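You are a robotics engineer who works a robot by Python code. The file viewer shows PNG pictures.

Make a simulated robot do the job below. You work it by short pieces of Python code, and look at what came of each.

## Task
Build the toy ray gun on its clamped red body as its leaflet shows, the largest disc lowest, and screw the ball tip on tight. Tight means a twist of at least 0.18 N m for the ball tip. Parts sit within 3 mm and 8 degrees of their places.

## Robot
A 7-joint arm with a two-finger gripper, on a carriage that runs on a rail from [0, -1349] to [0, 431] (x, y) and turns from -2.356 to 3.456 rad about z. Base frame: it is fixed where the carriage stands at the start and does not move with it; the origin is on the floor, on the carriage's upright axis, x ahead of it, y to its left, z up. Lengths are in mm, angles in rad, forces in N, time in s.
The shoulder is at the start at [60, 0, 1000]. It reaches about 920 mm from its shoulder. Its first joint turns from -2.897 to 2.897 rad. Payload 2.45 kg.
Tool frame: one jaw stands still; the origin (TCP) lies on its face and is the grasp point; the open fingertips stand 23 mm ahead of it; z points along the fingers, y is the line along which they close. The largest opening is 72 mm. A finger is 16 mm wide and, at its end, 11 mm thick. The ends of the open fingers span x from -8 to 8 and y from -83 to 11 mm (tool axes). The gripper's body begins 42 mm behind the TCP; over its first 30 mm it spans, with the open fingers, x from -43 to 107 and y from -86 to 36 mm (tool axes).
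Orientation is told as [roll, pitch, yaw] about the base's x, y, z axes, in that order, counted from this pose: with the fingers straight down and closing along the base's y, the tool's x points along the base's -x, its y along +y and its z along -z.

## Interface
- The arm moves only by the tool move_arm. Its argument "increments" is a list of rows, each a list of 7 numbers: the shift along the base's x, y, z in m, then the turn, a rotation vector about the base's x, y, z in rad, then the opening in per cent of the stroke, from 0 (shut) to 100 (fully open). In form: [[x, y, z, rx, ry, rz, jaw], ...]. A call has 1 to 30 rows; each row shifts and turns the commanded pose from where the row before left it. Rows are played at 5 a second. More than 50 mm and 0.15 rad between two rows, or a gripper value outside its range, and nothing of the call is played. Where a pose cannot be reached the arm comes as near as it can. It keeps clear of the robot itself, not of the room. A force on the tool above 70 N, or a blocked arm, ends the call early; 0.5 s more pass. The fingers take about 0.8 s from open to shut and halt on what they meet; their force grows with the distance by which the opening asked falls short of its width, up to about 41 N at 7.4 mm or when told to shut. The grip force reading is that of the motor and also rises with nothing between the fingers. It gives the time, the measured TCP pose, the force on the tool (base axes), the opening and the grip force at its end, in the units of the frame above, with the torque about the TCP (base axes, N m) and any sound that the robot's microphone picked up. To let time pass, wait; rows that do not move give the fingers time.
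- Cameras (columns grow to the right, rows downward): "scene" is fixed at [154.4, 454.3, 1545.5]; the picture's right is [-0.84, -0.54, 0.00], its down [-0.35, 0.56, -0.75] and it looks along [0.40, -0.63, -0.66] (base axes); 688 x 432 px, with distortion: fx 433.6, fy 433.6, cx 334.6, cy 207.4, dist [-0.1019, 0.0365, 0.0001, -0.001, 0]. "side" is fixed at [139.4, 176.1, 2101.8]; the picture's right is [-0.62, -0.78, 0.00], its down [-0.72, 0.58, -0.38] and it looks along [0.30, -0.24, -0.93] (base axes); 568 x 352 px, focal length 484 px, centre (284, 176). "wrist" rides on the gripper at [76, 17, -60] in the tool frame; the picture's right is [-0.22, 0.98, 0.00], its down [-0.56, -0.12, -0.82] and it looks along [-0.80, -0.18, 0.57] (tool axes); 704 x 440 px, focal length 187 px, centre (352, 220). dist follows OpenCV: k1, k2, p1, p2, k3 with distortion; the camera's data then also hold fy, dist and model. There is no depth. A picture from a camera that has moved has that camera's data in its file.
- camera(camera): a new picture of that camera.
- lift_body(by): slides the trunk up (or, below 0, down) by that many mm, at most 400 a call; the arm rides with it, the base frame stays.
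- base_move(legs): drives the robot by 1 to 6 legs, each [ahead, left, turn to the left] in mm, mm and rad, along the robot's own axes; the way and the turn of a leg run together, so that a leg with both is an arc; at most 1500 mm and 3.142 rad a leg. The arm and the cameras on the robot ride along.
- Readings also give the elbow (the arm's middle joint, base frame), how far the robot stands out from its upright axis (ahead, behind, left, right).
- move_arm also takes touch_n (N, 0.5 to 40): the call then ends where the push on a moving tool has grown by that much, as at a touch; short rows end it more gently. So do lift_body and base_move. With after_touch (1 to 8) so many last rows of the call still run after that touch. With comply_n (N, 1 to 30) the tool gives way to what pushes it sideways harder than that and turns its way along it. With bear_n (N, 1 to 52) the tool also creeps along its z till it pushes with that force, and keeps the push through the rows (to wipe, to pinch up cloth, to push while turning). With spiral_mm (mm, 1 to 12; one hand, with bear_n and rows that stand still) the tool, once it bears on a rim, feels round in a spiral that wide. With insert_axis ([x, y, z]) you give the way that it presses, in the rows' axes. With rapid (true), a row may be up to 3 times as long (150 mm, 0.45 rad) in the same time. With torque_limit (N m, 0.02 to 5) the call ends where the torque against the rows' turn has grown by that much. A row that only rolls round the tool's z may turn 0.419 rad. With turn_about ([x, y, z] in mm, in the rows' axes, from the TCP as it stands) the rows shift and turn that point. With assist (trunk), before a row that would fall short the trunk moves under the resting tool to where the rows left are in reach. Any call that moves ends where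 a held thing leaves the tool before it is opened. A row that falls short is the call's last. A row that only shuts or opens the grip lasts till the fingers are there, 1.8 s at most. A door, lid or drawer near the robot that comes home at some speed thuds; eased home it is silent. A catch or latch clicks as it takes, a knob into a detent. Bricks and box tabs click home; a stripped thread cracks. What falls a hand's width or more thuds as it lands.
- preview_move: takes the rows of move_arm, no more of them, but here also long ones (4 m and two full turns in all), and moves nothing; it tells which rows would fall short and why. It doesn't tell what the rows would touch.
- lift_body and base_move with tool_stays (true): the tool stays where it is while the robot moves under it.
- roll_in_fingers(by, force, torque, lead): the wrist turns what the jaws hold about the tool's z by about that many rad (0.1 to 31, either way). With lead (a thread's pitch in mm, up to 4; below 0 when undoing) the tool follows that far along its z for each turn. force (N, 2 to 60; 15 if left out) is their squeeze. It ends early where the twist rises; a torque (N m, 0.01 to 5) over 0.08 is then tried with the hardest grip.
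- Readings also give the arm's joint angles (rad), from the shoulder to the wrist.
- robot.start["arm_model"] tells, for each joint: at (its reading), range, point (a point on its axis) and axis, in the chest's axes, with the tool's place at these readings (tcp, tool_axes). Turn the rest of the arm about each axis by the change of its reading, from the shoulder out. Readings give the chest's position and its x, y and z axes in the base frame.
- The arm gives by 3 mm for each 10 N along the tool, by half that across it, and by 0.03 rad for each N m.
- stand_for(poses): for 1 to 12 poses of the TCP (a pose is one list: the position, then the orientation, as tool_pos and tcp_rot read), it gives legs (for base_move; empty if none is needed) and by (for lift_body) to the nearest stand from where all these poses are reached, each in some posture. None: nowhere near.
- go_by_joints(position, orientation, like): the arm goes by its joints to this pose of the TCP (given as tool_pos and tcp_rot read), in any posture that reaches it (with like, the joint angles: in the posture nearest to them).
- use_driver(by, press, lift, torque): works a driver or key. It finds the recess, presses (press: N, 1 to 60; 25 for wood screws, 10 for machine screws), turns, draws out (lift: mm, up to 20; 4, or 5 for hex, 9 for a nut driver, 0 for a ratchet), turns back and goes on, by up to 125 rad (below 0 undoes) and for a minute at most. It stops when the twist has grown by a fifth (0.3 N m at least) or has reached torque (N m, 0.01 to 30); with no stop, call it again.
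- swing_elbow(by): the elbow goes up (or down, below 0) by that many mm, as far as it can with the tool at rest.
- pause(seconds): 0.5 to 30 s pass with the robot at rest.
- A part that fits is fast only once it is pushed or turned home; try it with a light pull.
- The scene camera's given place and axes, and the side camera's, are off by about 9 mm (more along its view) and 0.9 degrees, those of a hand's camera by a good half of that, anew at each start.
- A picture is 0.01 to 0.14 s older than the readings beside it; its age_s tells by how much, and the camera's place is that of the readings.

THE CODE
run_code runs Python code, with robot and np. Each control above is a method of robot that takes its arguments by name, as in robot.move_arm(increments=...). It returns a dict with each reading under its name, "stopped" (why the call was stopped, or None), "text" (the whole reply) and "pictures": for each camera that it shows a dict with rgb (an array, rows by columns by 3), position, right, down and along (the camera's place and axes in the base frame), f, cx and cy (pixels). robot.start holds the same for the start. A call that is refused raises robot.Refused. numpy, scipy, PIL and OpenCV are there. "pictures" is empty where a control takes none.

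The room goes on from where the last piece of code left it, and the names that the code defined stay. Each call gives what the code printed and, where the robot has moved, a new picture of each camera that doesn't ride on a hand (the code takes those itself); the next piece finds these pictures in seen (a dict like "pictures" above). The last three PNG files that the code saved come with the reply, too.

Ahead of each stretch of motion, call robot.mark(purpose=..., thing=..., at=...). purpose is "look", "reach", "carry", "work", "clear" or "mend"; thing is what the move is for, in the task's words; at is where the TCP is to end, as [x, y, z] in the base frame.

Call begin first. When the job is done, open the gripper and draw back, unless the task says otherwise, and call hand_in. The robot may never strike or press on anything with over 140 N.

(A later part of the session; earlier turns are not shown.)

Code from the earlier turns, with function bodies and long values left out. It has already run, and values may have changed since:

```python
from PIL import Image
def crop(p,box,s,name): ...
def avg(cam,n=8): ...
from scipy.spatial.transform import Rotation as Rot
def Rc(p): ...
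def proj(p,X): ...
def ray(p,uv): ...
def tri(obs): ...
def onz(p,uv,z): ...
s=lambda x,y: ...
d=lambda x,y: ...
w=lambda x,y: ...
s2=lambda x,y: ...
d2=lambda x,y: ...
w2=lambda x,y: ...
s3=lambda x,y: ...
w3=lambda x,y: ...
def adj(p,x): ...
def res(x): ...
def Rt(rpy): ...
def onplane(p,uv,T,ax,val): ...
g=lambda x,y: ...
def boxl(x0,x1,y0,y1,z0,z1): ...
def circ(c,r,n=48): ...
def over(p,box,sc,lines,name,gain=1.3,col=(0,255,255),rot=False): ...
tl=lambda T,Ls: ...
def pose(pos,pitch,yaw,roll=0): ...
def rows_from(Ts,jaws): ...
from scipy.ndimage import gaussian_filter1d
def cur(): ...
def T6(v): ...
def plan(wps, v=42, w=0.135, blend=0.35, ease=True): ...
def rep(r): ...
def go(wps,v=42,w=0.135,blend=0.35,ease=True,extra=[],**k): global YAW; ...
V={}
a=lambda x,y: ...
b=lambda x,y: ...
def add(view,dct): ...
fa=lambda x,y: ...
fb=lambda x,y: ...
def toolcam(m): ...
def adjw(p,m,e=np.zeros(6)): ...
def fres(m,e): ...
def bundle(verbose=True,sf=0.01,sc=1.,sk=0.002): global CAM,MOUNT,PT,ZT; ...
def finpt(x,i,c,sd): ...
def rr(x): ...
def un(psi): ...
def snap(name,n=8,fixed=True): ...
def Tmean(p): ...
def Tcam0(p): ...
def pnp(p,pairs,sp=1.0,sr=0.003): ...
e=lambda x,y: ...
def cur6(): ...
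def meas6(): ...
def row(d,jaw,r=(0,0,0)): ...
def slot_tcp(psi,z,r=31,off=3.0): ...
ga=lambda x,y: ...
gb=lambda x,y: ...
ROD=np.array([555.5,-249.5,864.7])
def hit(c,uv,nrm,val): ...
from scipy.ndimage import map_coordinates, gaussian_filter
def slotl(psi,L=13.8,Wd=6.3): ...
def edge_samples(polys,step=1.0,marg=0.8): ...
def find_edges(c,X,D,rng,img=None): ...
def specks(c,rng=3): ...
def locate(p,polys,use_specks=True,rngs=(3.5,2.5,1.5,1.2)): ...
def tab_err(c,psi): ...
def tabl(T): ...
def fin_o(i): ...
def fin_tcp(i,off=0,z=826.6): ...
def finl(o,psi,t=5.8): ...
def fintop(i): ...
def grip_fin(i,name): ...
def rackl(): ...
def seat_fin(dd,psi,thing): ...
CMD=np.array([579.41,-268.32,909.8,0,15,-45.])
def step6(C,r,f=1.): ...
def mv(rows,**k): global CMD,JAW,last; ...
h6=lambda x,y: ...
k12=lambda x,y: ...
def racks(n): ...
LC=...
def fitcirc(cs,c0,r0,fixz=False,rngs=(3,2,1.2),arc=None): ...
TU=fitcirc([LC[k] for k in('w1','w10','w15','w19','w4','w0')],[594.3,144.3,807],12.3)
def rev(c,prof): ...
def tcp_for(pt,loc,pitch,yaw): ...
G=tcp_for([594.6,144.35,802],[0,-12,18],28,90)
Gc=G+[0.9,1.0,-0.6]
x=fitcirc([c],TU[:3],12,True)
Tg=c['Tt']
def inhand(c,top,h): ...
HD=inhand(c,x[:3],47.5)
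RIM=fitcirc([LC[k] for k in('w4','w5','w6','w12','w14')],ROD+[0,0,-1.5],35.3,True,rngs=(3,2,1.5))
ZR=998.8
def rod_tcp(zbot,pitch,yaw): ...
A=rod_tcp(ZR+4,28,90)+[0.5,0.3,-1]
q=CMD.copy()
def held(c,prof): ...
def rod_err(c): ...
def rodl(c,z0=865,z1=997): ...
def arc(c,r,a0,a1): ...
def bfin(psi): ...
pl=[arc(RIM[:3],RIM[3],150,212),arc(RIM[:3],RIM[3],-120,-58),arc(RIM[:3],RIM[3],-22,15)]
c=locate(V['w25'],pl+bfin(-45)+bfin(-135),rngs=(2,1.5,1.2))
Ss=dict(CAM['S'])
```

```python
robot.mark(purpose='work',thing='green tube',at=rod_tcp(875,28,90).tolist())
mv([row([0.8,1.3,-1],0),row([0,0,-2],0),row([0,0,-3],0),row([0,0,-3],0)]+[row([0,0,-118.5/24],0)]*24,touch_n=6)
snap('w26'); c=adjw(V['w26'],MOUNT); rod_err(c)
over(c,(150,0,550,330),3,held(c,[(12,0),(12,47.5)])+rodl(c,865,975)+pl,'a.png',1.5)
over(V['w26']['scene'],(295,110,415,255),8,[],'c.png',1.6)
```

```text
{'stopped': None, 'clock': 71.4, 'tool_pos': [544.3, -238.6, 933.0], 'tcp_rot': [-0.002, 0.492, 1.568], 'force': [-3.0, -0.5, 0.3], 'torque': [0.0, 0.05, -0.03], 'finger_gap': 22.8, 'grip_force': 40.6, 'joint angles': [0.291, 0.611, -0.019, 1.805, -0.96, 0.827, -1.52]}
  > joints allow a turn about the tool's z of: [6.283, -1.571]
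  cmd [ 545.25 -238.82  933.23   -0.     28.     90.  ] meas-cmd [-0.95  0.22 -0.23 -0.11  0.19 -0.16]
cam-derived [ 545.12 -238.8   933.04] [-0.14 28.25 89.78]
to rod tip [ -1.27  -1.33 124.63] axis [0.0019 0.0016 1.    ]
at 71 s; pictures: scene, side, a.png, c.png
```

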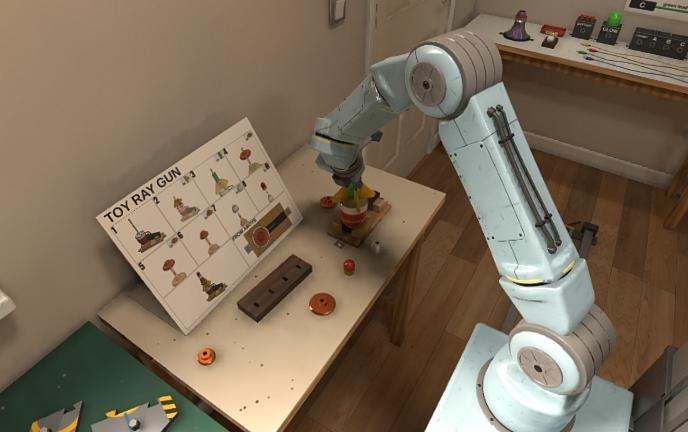

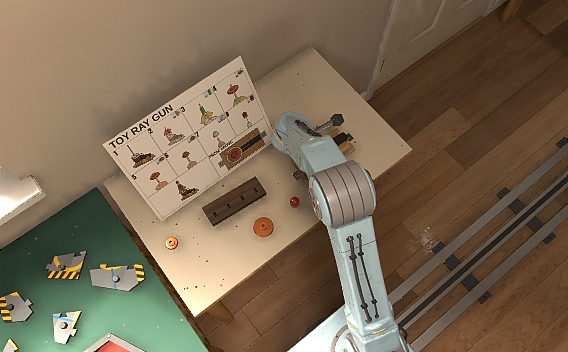

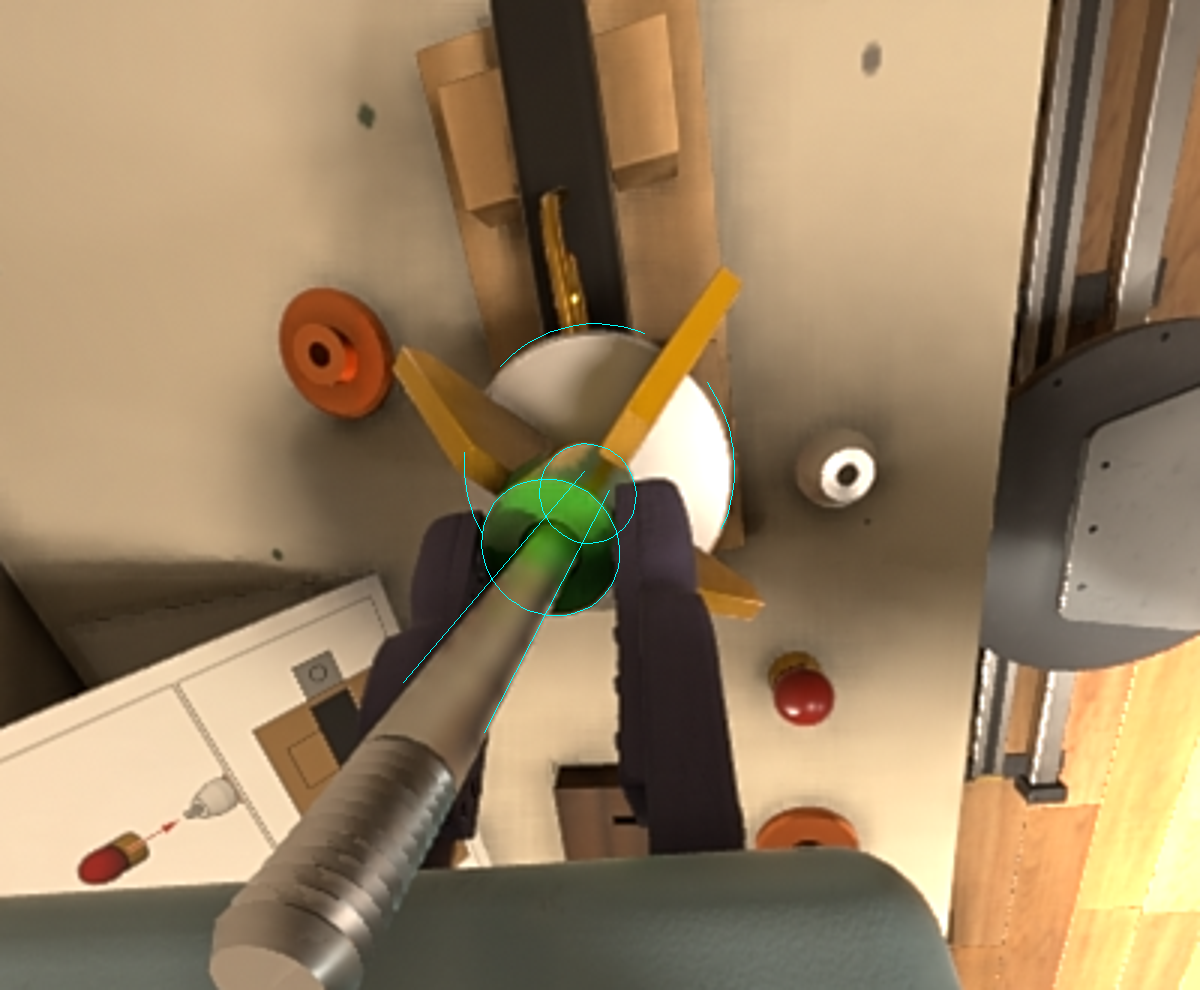

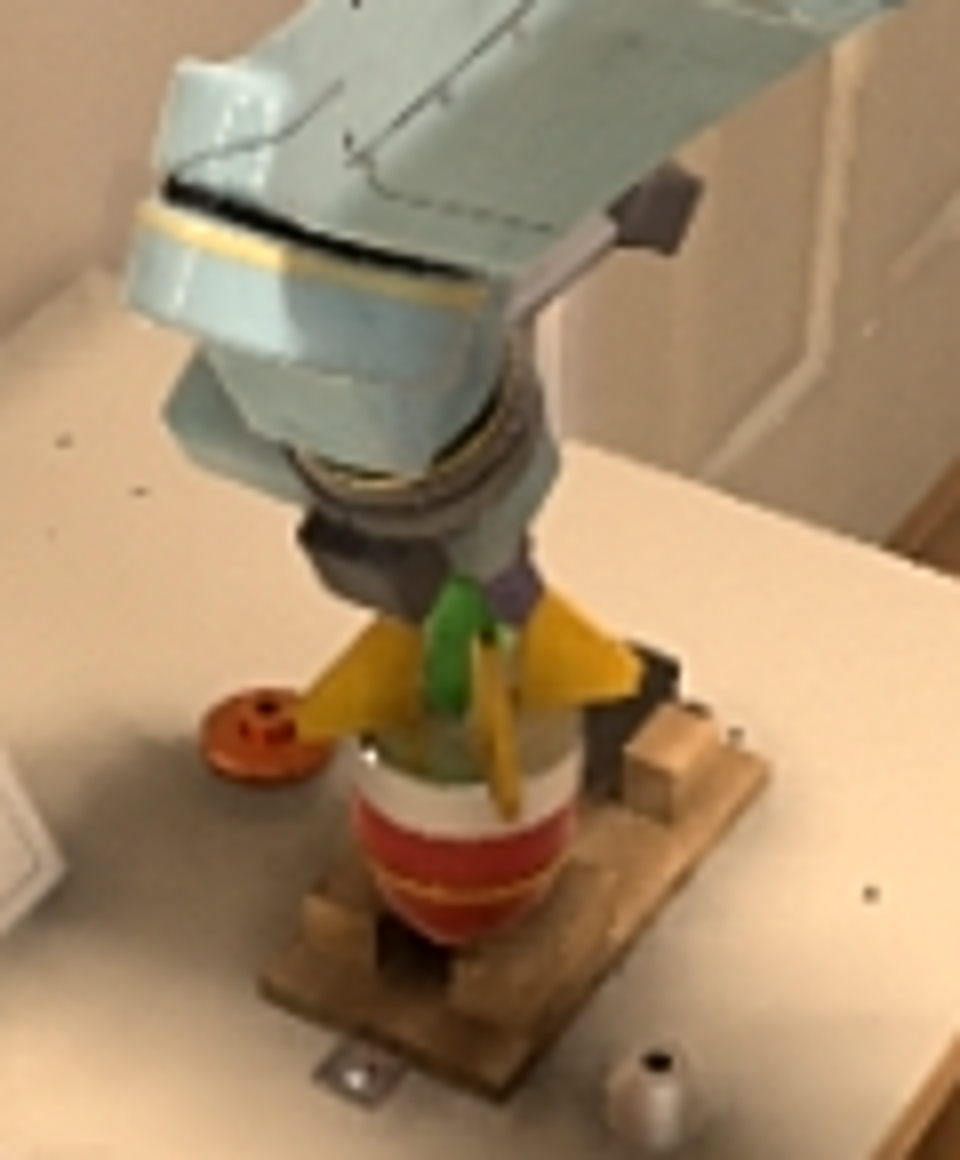

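```python
LC['w25']=locate(V['w25'],pl,rngs=(2,1.5,1.2)); LC['w26']=locate(V['w26'],pl[:2],rngs=(4,2,1.2)); LC['w23']=locate(V['w23'],racks(4)[3:]); LC['w24']=locate(V['w24'],racks(4)[3:])
SM=fitcirc([LC[k] for k in('w15','w19','w23','w24')],PT['small'],4.4)
MD=fitcirc([LC[k] for k in('w4','w5','w6','w12','w14','w26','w25','w1')],PT['mid'],4.2,rngs=(2,1.5,1.2))
BG=fitcirc([LC[k] for k in('w4','w5','w6','w25','w0')],PT['big'],4.2,rngs=(2,1.5,1.2))
prof=lambda R:[(10.3,777.2),(10.3,768),(R,763),(R-2,766)]
over(LC['w15'],(585,25,695,115),12,rev(SM,prof(18)),'a.png',1.4)
over(LC['w19'],(100,0,220,70),12,rev(BG,prof(30)),'b.png',1.6)
c=LC['w26']; v=c['position']-ROD; v[2]=0; v/=np.linalg.norm(v); zs=np.arange(980,1000,0.05); out=[]
for da in np.radians(np.arange(-60,61,2)):
    X=np.c_[np.tile((ROD+4*Rot.from_rotvec([0,0,da]).apply(v))[:2],(len(zs),1)),zs]; U=proj(c,X)-0.5
    out.append(map_coordinates(c['rgb'].mean(2),[U[:,1],U[:,0]],order=3))
out=np.array(out); Image.fromarray(np.clip(out*1.8,0,255).astype(np.uint8)).resize((1200,360)).save('c.png')
sg=(out-gaussian_filter1d(out,20,axis=1))[:,90:330]; fr=np.fft.rfftfreq(8192,0.05); Pw=(np.abs(np.fft.rfft(sg,8192,axis=1))**2).sum(0); print('pitch',1/fr[Pw.argmax()])
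```

```text
locate [-0.4506 -1.0477  0.092  -0.0002  0.     -0.0001] n (np.int64(48), 52) ['k7'] rms 0.33 tool [ 542.86 -241.65 1061.31] [-0.24 28.24 89.8 ] tool-cmd [ -2.39  -2.83 128.08]
locate [-1.2359 -1.6136 -0.1065 -0.0002  0.0001 -0.    ] n (np.int64(32), 40) [] rms 0.28 tool [ 543.89 -240.41  932.93] [-0.13 28.26 89.78] tool-cmd [-1.36 -1.59 -0.3 ]
locate [-0.7677 -0.347  -0.5303 -0.      0.0004  0.0009] n (np.int64(23), 36) ['k4', 'k8'] rms 0.32 tool [577.01 151.56 840.27] [ 0.23 28.06 90.33] tool-cmd [ 31.76 390.38 -92.96]
locate [-0.3823 -0.5949 -0.282   0.0001  0.0002  0.0004] n (np.int64(23), 36) ['k6', 'k8'] rms 0.34 tool [583.03 153.5  818.39] [-0.26 28.16 89.8 ] tool-cmd [  37.78  392.32 -114.84]
circle [611.85 220.27 776.71   4.34] med 0.19 240
circle [ 665.52 -304.18  778.72    4.04] med 0.11 476
circle [489.55 -12.13 777.05   4.06] med 0.1 301
pitch 1.284012539184953
at 71 s; pictures: a.png, b.png, c.png
```

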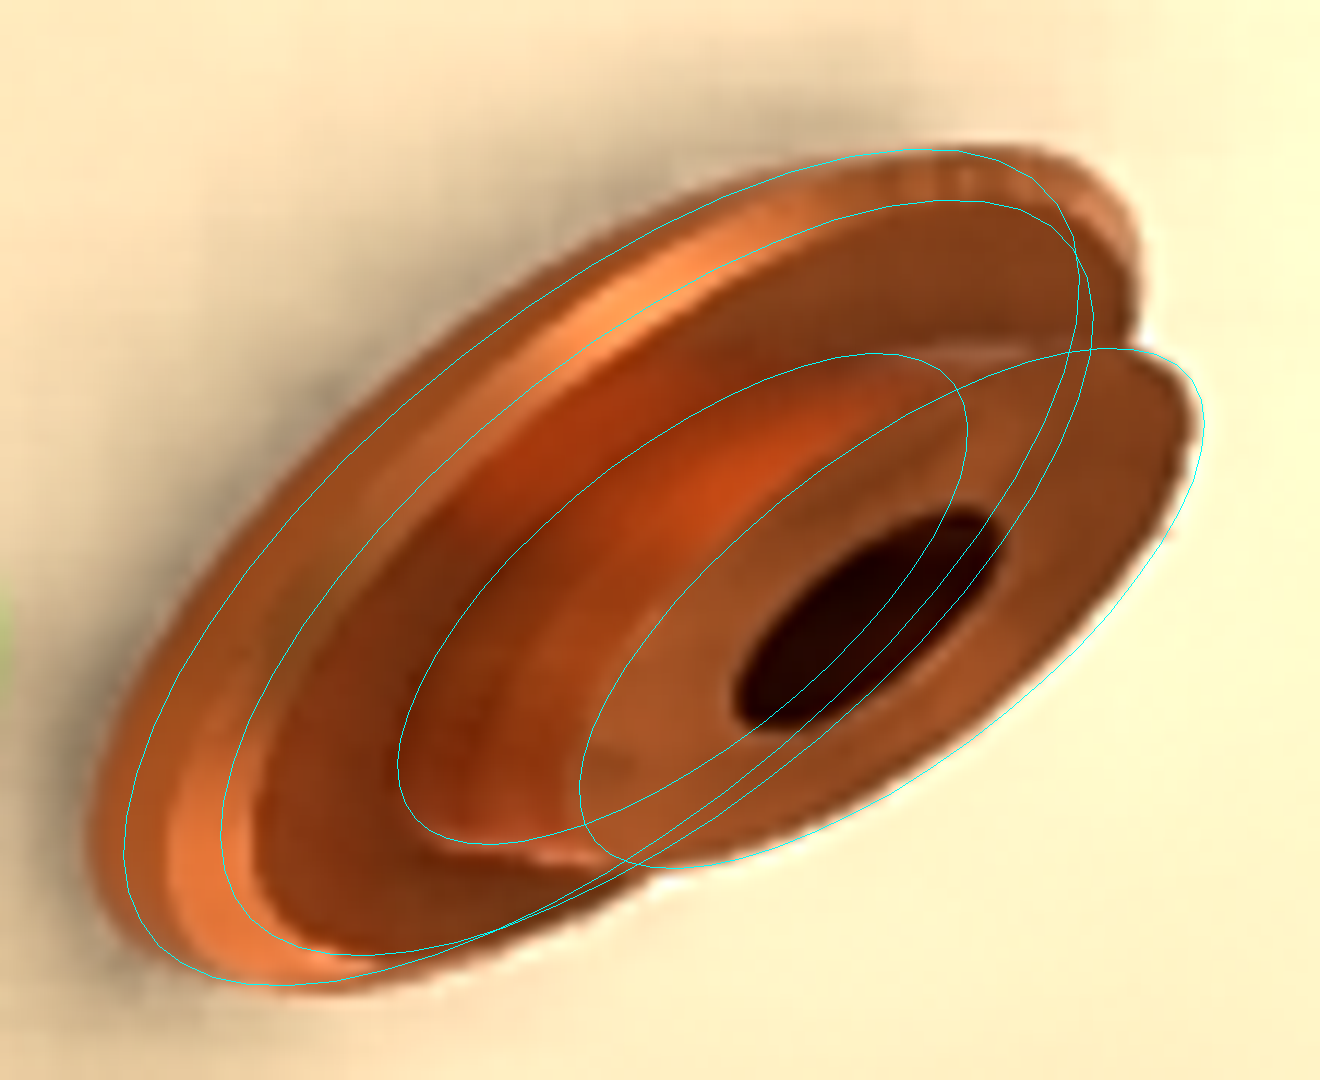

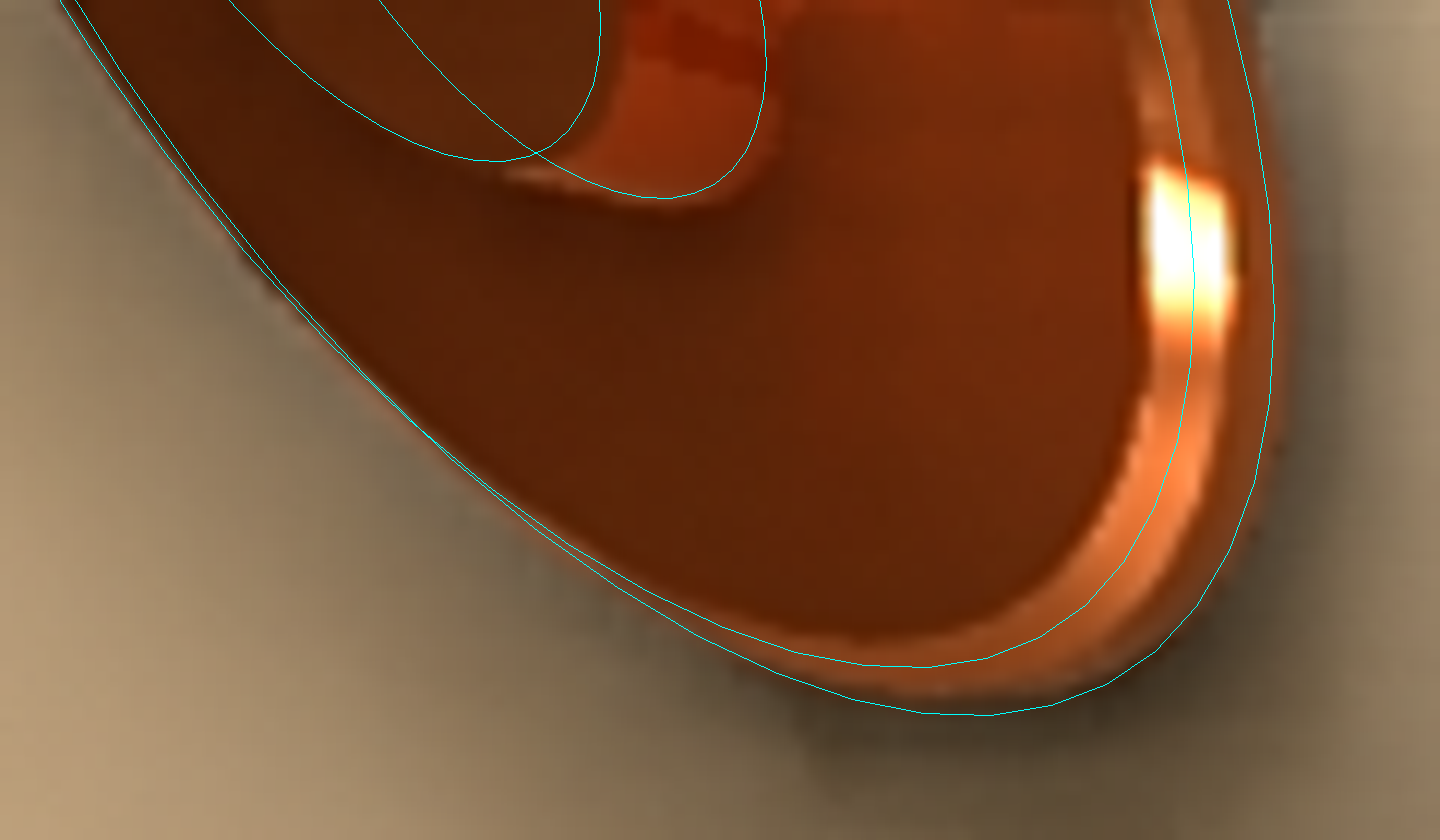

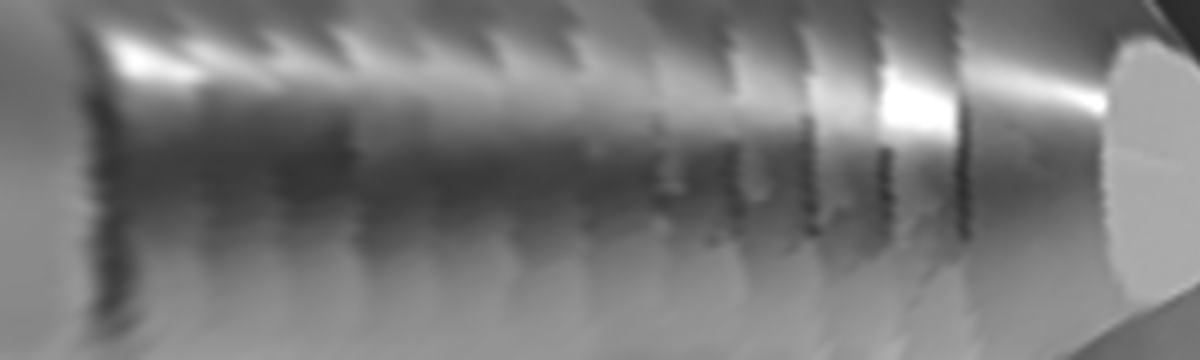

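```python
q=CMD.copy()
robot.mark(purpose='clear',thing='green tube',at=(q[:3]+[-3,40,40]).tolist())
mv([row([-1,0,0],0),row([0,0,0],44),row([-2,0,3],46)])
G=tcp_for([489.6,-12.15,771.6],[-2,-10.3,23],28,90); print(G)
robot.mark(purpose='reach',thing='largest disc',at=G.tolist())
go([[*(q[:3]+[-4,8,22]),0,28,90,46],[*(q[:3]+[-6,55,35]),0,28,90,46],[*(G+[-2,-12,75]),0,28,90,46],[*(G+[-3,1,22]),0,28,90,46]],v=36,extra=[row([0,0,-3],46)])
c=snap('w27')
x=fitcirc([c],BG[:3],4.3,True)
over(c,(0,0,704,440),2,rev(x,prof(30)),'a.png',1.3)
over(V['w27']['side'],(285,115,345,185),12,[],'c.png',1.5)
```

```text
{'stopped': None, 'clock': 72.5, 'tool_pos': [541.7, -238.2, 936.7], 'tcp_rot': [0.001, 0.488, 1.569], 'force': [0.4, 0.5, 0.4], 'torque': [-0.01, -0.03, 0.0], 'finger_gap': 31.6, 'grip_force': 0.0, 'joint angles': [0.298, 0.6, -0.016, 1.81, -0.955, 0.831, -1.532]}
  > joints allow a turn about the tool's z of: [6.283, -1.571]
  cmd [ 542.25 -238.82  936.23   -0.     28.     90.  ] meas-cmd [-0.55  0.62  0.47  0.06 -0.04 -0.1 ]
[479.3         -3.11804924 792.84673776]
{'stopped': None, 'clock': 75.0, 'tool_pos': [475.1, -1.7, 813.3], 'tcp_rot': [0.001, 0.488, 1.569], 'force': [0.4, 0.2, 0.6], 'torque': [-0.02, 0.04, -0.03], 'finger_gap': 31.6, 'grip_force': 0.1, 'joint angles': [-0.202, 0.731, -0.003, 2.14, -1.131, 0.695, -0.663]}
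  > joints allow a turn about the tool's z of: [6.283, -2.443]
  cmd [476.3   -2.12 811.85   0.    28.    90.  ] meas-cmd [-1.2   0.42  1.45  0.06 -0.04 -0.1 ]
cam-derived [476.26  -1.81 813.08] [ 0.   27.98 89.83]
circle [491.14 -12.27 777.05   4.32] med 0.08 61
at 75 s; pictures: scene, side, a.png, c.png
```

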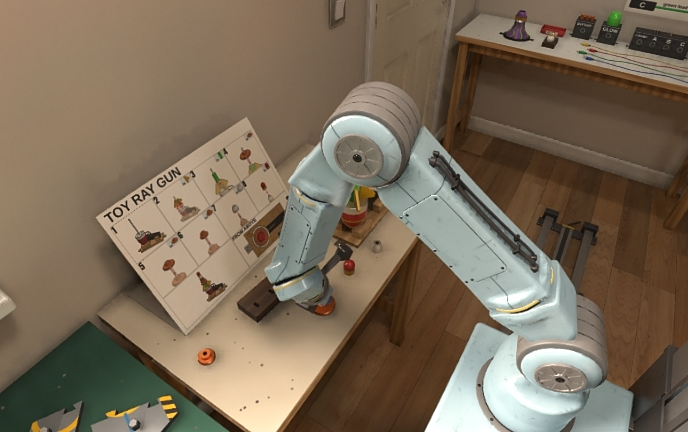

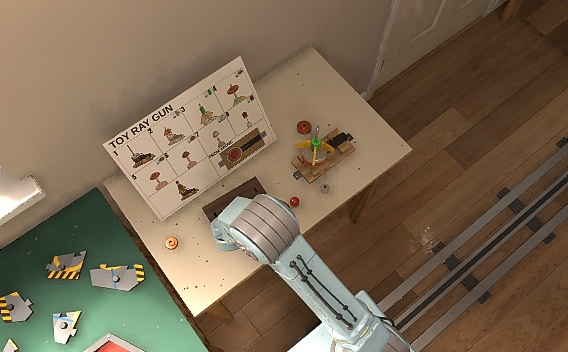

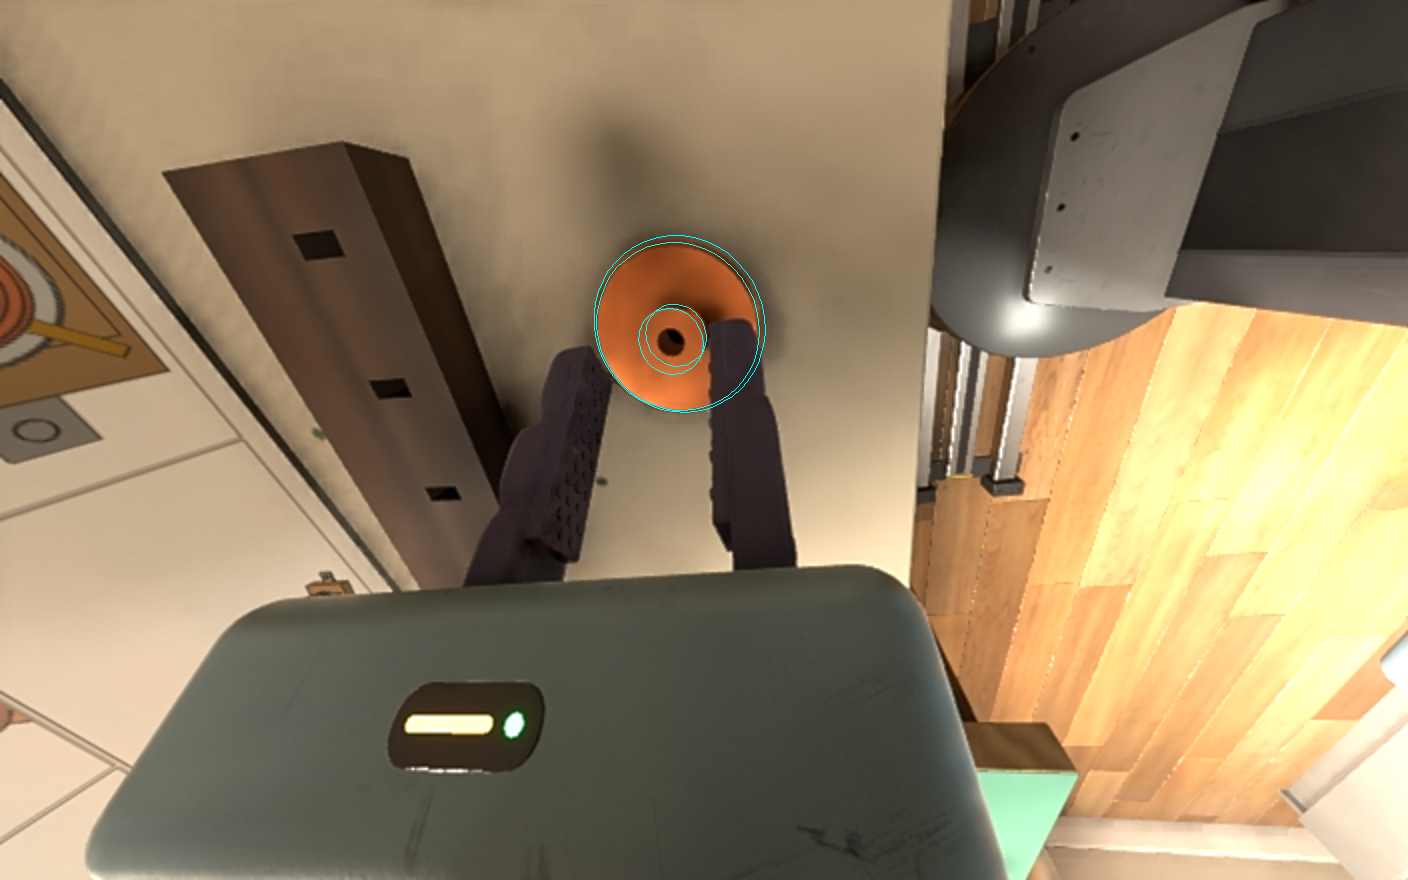

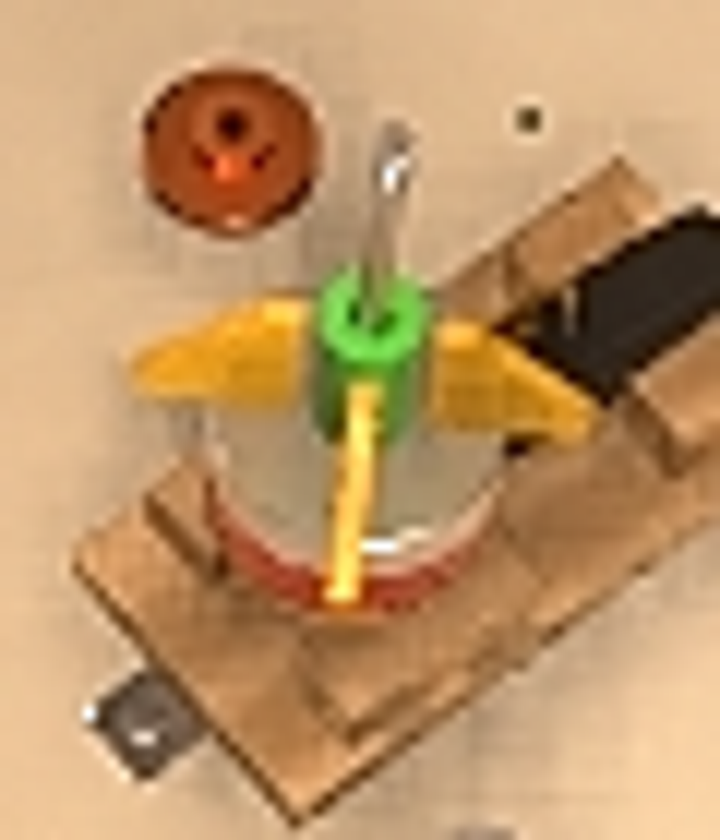

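```python
c=locate(V['w27'],racks(3),rngs=(4,3,1.5,1.2)); x=fitcirc([c],BG[:3],4.3,True); fitcirc([c],x[:3],10.3,True,arc=(-150,60))
G=tcp_for([x[0],x[1],771.4],[-2,-10.3,23],28,90); Gc=CMD[:3]+G-c['Tt'][0]; print(G,Gc)
go([[*(Gc+[-2.5,0,2]),0,28,90,46],[*Gc,0,28,90,38]],v=12,extra=[row([0,0,0],32),row([0,0,0],0)])
snap('w28'); c=locate(V['w28'],racks(3),rngs=(4,3,1.5,1.2)); x=fitcirc([c],x[:3],4.3,True); x2=fitcirc([c],[x[0],x[1],762.5],30.3,True,arc=(-170,-20))
HD=inhand(c,x[:3],17.5); print(HD)
over(c,(270,100,420,240),7,rev(x,prof(30)+[(4.3,777)]),'a.png',1.3)
```

```text
locate [-1.0073  0.0564 -0.3911 -0.0008  0.0004  0.0011] n (np.int64(97), 108) [] rms 0.33 tool [475.25  -1.75 812.69] [ 0.03 28.02 89.91] tool-cmd [-1.05  0.37  0.84]
circle [490.04 -12.3  777.05   4.3 ] med 0.09 61
circle [490.02 -12.41 777.05  10.48] med 0.1 32
[479.73742699  -3.27235709 792.64673776] [480.7876356   -3.63856426 791.8031864 ]
{'stopped': None, 'clock': 77.0, 'tool_pos': [480.0, -2.8, 794.7], 'tcp_rot': [0.001, 0.49, 1.566], 'force': [-0.1, 0.6, -0.1], 'torque': [0.01, 0.0, 0.04], 'finger_gap': 19.8, 'grip_force': 32.7, 'joint angles': [-0.208, 0.785, -0.021, 2.117, -1.15, 0.661, -0.621]}
  > mean force: [0.29, -0.07, 0.4]
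  > joints allow a turn about the tool's z of: [6.109, -2.443]
  cmd [480.79  -3.64 791.8   -0.    28.    90.  ] meas-cmd [-0.79  0.84  2.9   0.06  0.07 -0.27]
cam-derived [480.24  -3.4  793.76] [ 0.03 28.05 89.73]
locate [ 0.3632 -0.368  -1.007  -0.0008  0.0004  0.0006] n (np.int64(95), 108) [] rms 0.31 tool [480.6   -3.77 792.75] [ 0.05 28.1  89.78] tool-cmd [-0.18 -0.13  0.95]
circle [490.73 -12.36 777.05   4.4 ] med 0.08 61
circle [491.4  -11.67 762.5   29.66] med 0.11 51
{'top': array([  0.1442599 , -10.17592773,  17.87424063]), 'up': array([ 0.47102241,  0.00083086, -0.88212085]), 'bot': array([ -8.09863234, -10.19046784,  33.31135552]), 'h': 17.5}
at 77 s; pictures: scene, side, a.png
```

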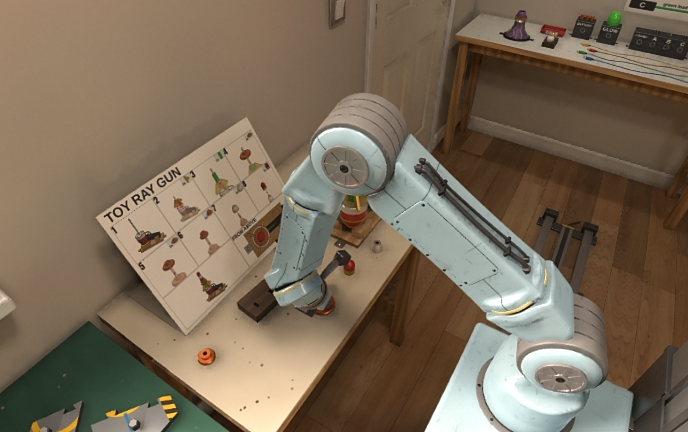

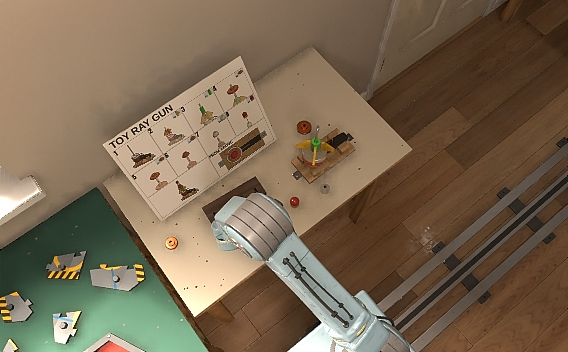

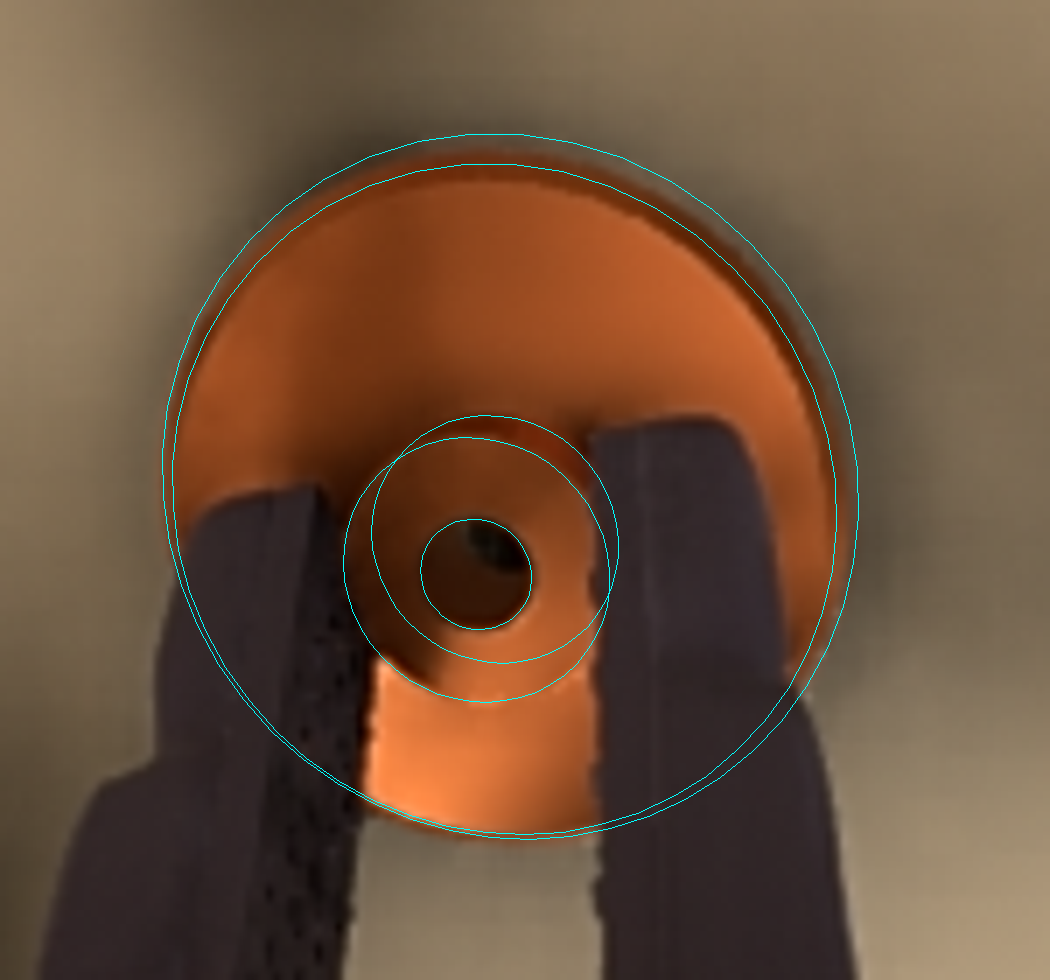

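```python
A=rod_tcp(ZR+4,28,90)+[1.0,1.4,-0.6]
robot.mark(purpose='carry',thing='largest disc',at=rod_tcp(912.2,28,90).tolist())
q=CMD.copy()
go([[q[0],q[1]-2,830,0,28,90,0],[*(A+[-12,65,20]),0,28,90,0],[*(A+[0,0,18]),0,28,90,0],[*(A+[0,0,4]),0.1,27.9,90,0]],v=36,extra=[row([0,0,-3],0),row([0,0,-1],0)])
c=snap('w29'); rod_err(c)
over(c,(250,70,450,240),7,held(c,[(4.4,0),(4.4,17.5),(10.3,17.5),(30,3.5)])+rodl(c)+bfin(-135)+rev(MD,[(4.2,MD[2])])+rev(PT['cone'],[(4.2,PT['cone'][2])]),'a.png',1.3)
Ss['rgb']=V['w29']['scene']['rgb']
over(Ss,(325,125,385,185),14,held(c,[(30,3.5)])+rodl(Ss),'b.png',1.5)
```

```text
{'stopped': None, 'clock': 80.1, 'tool_pos': [545.3, -240.9, 1035.9], 'tcp_rot': [0.001, 0.49, 1.566], 'force': [-1.2, 0.3, 0.3], 'torque': [0.01, 0.03, 0.01], 'finger_gap': 19.8, 'grip_force': 33.1, 'joint angles': [0.311, 0.471, 0.002, 1.684, -0.888, 1.077, -1.813]}
  > joints allow a turn about the tool's z of: [6.283, -1.222]
  cmd [ 546.31 -239.61 1035.41    0.1    27.9    90.  ] meas-cmd [-1.01 -1.29  0.49 -0.04  0.17 -0.27]
cam-derived [ 545.84 -240.72 1036.06] [-0.02 28.01 89.73]
to rod tip [-0.5  -0.24 -4.05] axis [-0.0011 -0.0016  1.    ]
at 80 s; pictures: scene, side, a.png, b.png
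```

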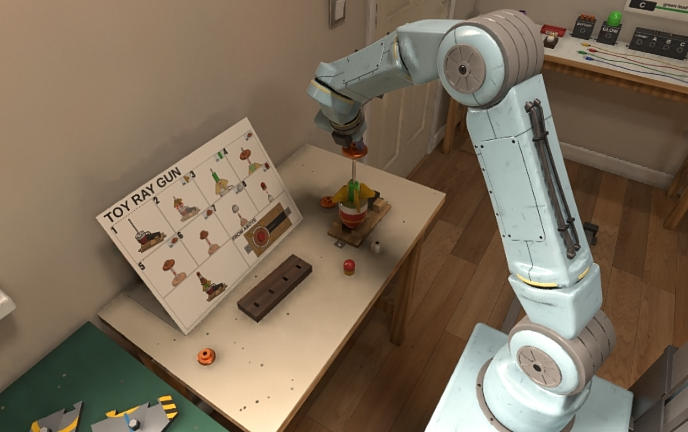

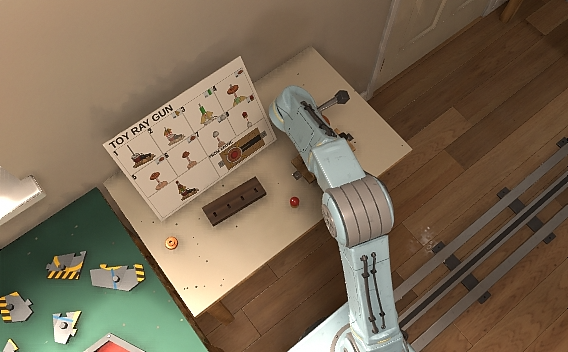

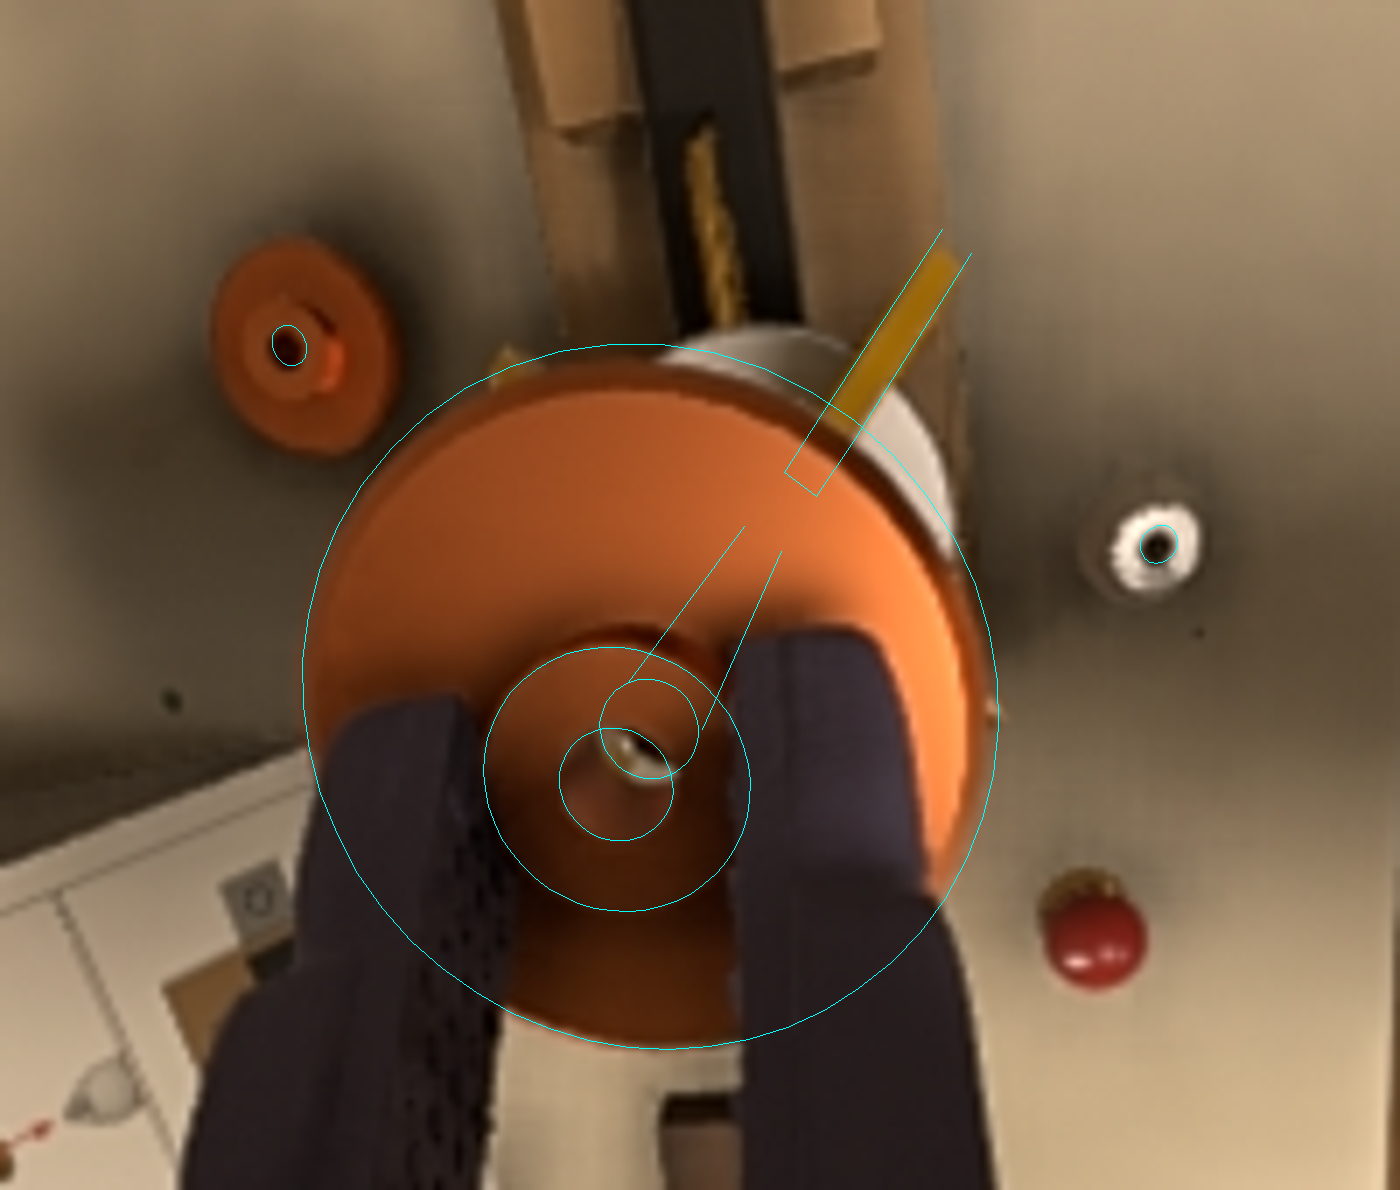

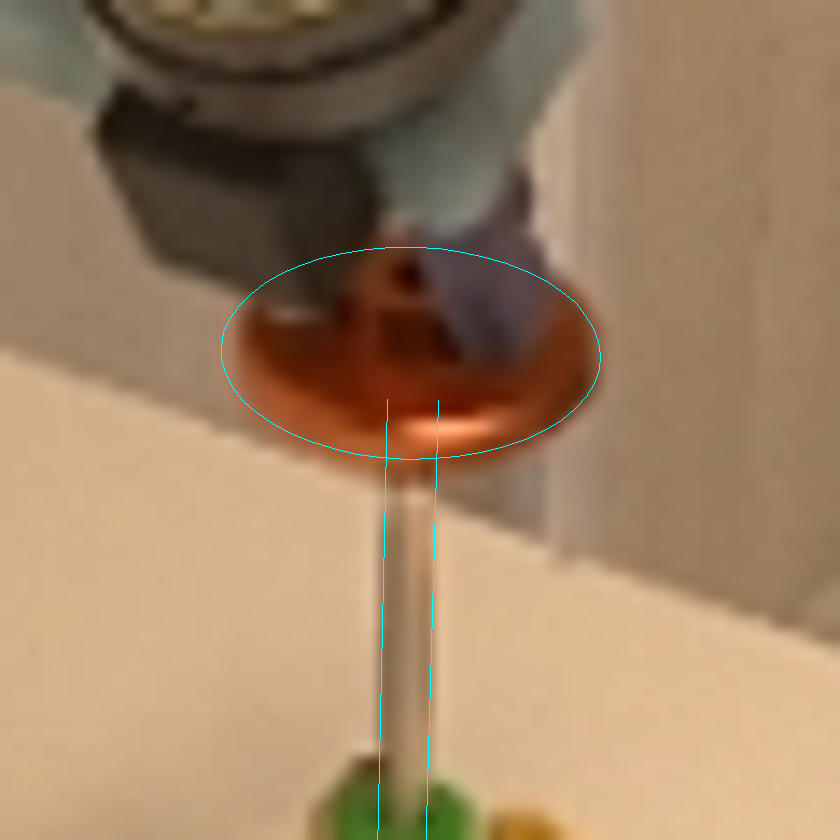

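```python
c27=locate(V['w27'],racks(3),rngs=(4,3,1.5,1.2)); xa=fitcirc([c27],BG[:3],4.3,True); xb=fitcirc([c27],[xa[0],xa[1],767.3],26.8,True,rngs=(1.2,1,1),arc=(-175,5))
c=locate(V['w29'],[arc(RIM[:3],RIM[3],180,212),arc(RIM[:3],RIM[3],-120,-70),circ(MD[:3],4.1,16)],rngs=(2,1.5,1.2)); dd=rod_err(c)
T=c['Tt']; tp=T[0]+T[1]@HD['top']; ya=fitcirc([c],tp,4.3,True,rngs=(1.5,1,1)); yb=fitcirc([c],tp-[0,0,9.75],26.8,True,rngs=(1.5,1,1),arc=(-175,5))
print(xb-xa,yb-ya)
over(c27,(285,105,395,215),9,[circ(xb[:3],xb[3]),circ(xa[:3],xa[3]),circ(xa[:3]-[0,0,17.5],4.4)],'a.png',1.3)
```

```text
locate [-1.0073  0.0564 -0.3911 -0.0008  0.0004  0.0011] n (np.int64(97), 108) [] rms 0.33 tool [475.25  -1.75 812.69] [ 0.03 28.02 89.91] tool-cmd [ -71.06  237.86 -222.72]
circle [490.04 -12.3  777.05   4.3 ] med 0.09 61
circle [490.17 -12.03 767.3   27.16] med 0.1 50
locate [-1.3018 -1.0966 -0.192  -0.0003  0.0002  0.0007] n (np.int64(41), 42) ['k3', 'k7'] rms 0.32 tool [ 544.54 -241.82 1035.86] [-0.01 28.02 89.77] tool-cmd [-1.77 -2.2   0.45]
to rod tip [ 0.8   0.86 -3.85] axis [-0.0009 -0.0014  1.    ]
circle [ 554.52 -250.27 1020.15    4.52] med 0.15 50
circle [ 554.74 -250.1  1010.4    27.19] med 0.09 39
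[ 0.13237021  0.27389718 -9.74609881 22.86078018] [ 0.22100865  0.1707868  -9.75       22.66727576]
at 80 s; pictures: a.png
```

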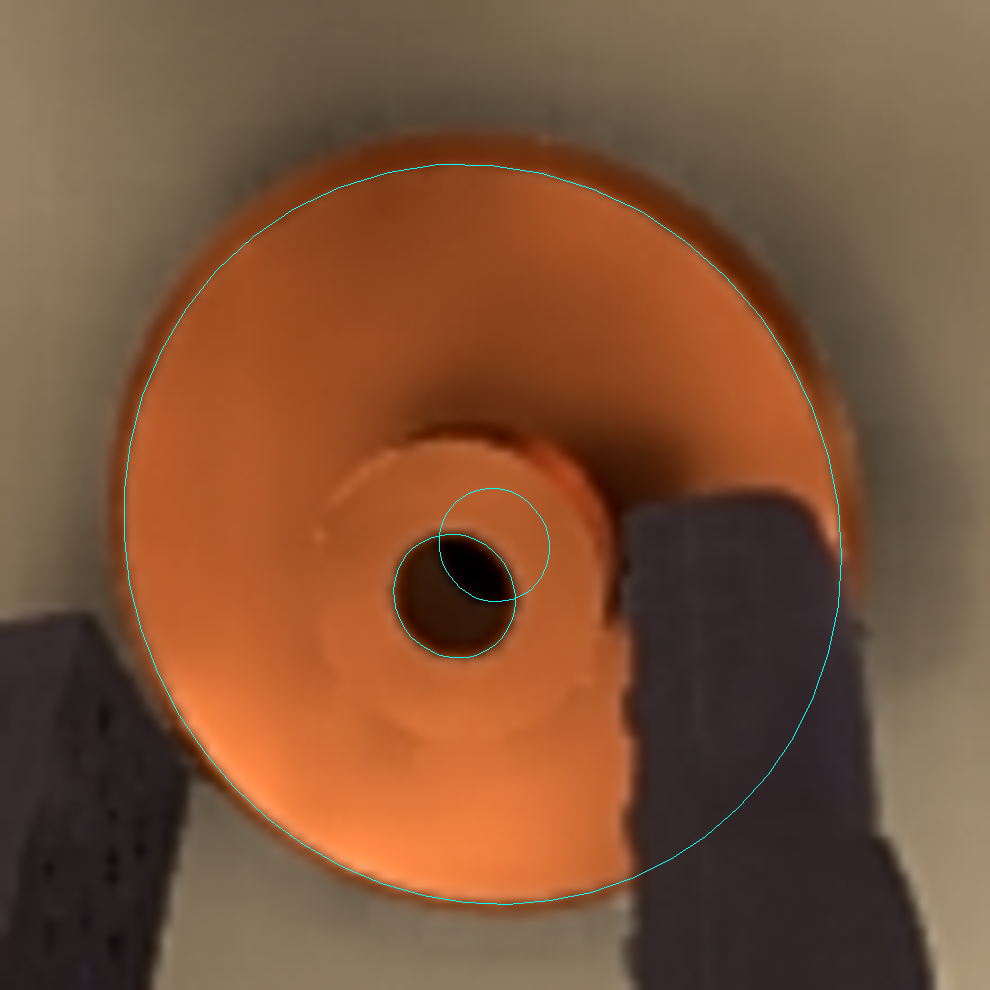

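```python
robot.mark(purpose='work',thing='largest disc',at=rod_tcp(912.2,28,90).tolist())
mv([row([0.6,0.6,-1],0),row([0,0,-2],0),row([0,0,-3],0),row([0,0,-3],0)]+[row([-0.06,-0.05,-4.9],0)]*16+[row([0,0,-3],0)]*3,touch_n=6)
snap('w30'); c=adjw(V['w30'],MOUNT); rod_err(c)
over(c,(0,0,704,440),2,held(c,[(27.2,7.75),(4.4,17.5)]),'a.png',1.3)
over(V['w30']['scene'],(295,110,415,255),8,[],'c.png',1.6)
```

```text
{'stopped': "stopped in row 23: the force on the tool changed by as much as was asked; the commanded pose now lies on the row's line, as far along as the tool got", 'clock': 85.3, 'tool_pos': [544.4, -240.9, 947.1], 'tcp_rot': [0.001, 0.49, 1.566], 'force': [-0.1, 0.6, 1.0], 'torque': [-0.01, -0.02, -0.02], 'finger_gap': 19.8, 'grip_force': 34.0, 'joint angles': [0.286, 0.592, -0.031, 1.791, -0.925, 0.852, -1.578]}
  > joints allow a turn about the tool's z of: [6.283, -1.571]
  > stopped in row 23: the force on the tool changed by as much as was asked; the commanded pose now lies on the row's line, as far along as the tool got
  cmd [ 545.95 -239.81  946.36    0.1    27.9    90.  ] meas-cmd [-1.55 -1.09  0.74 -0.04  0.17 -0.27]
cam-derived [ 545.18 -240.59  946.55] [-0.06 28.03 89.73]
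to rod tip [ 0.13 -0.36 85.45] axis [-0.0018 -0.0013  1.    ]
at 85 s; pictures: scene, side, a.png, c.png
```

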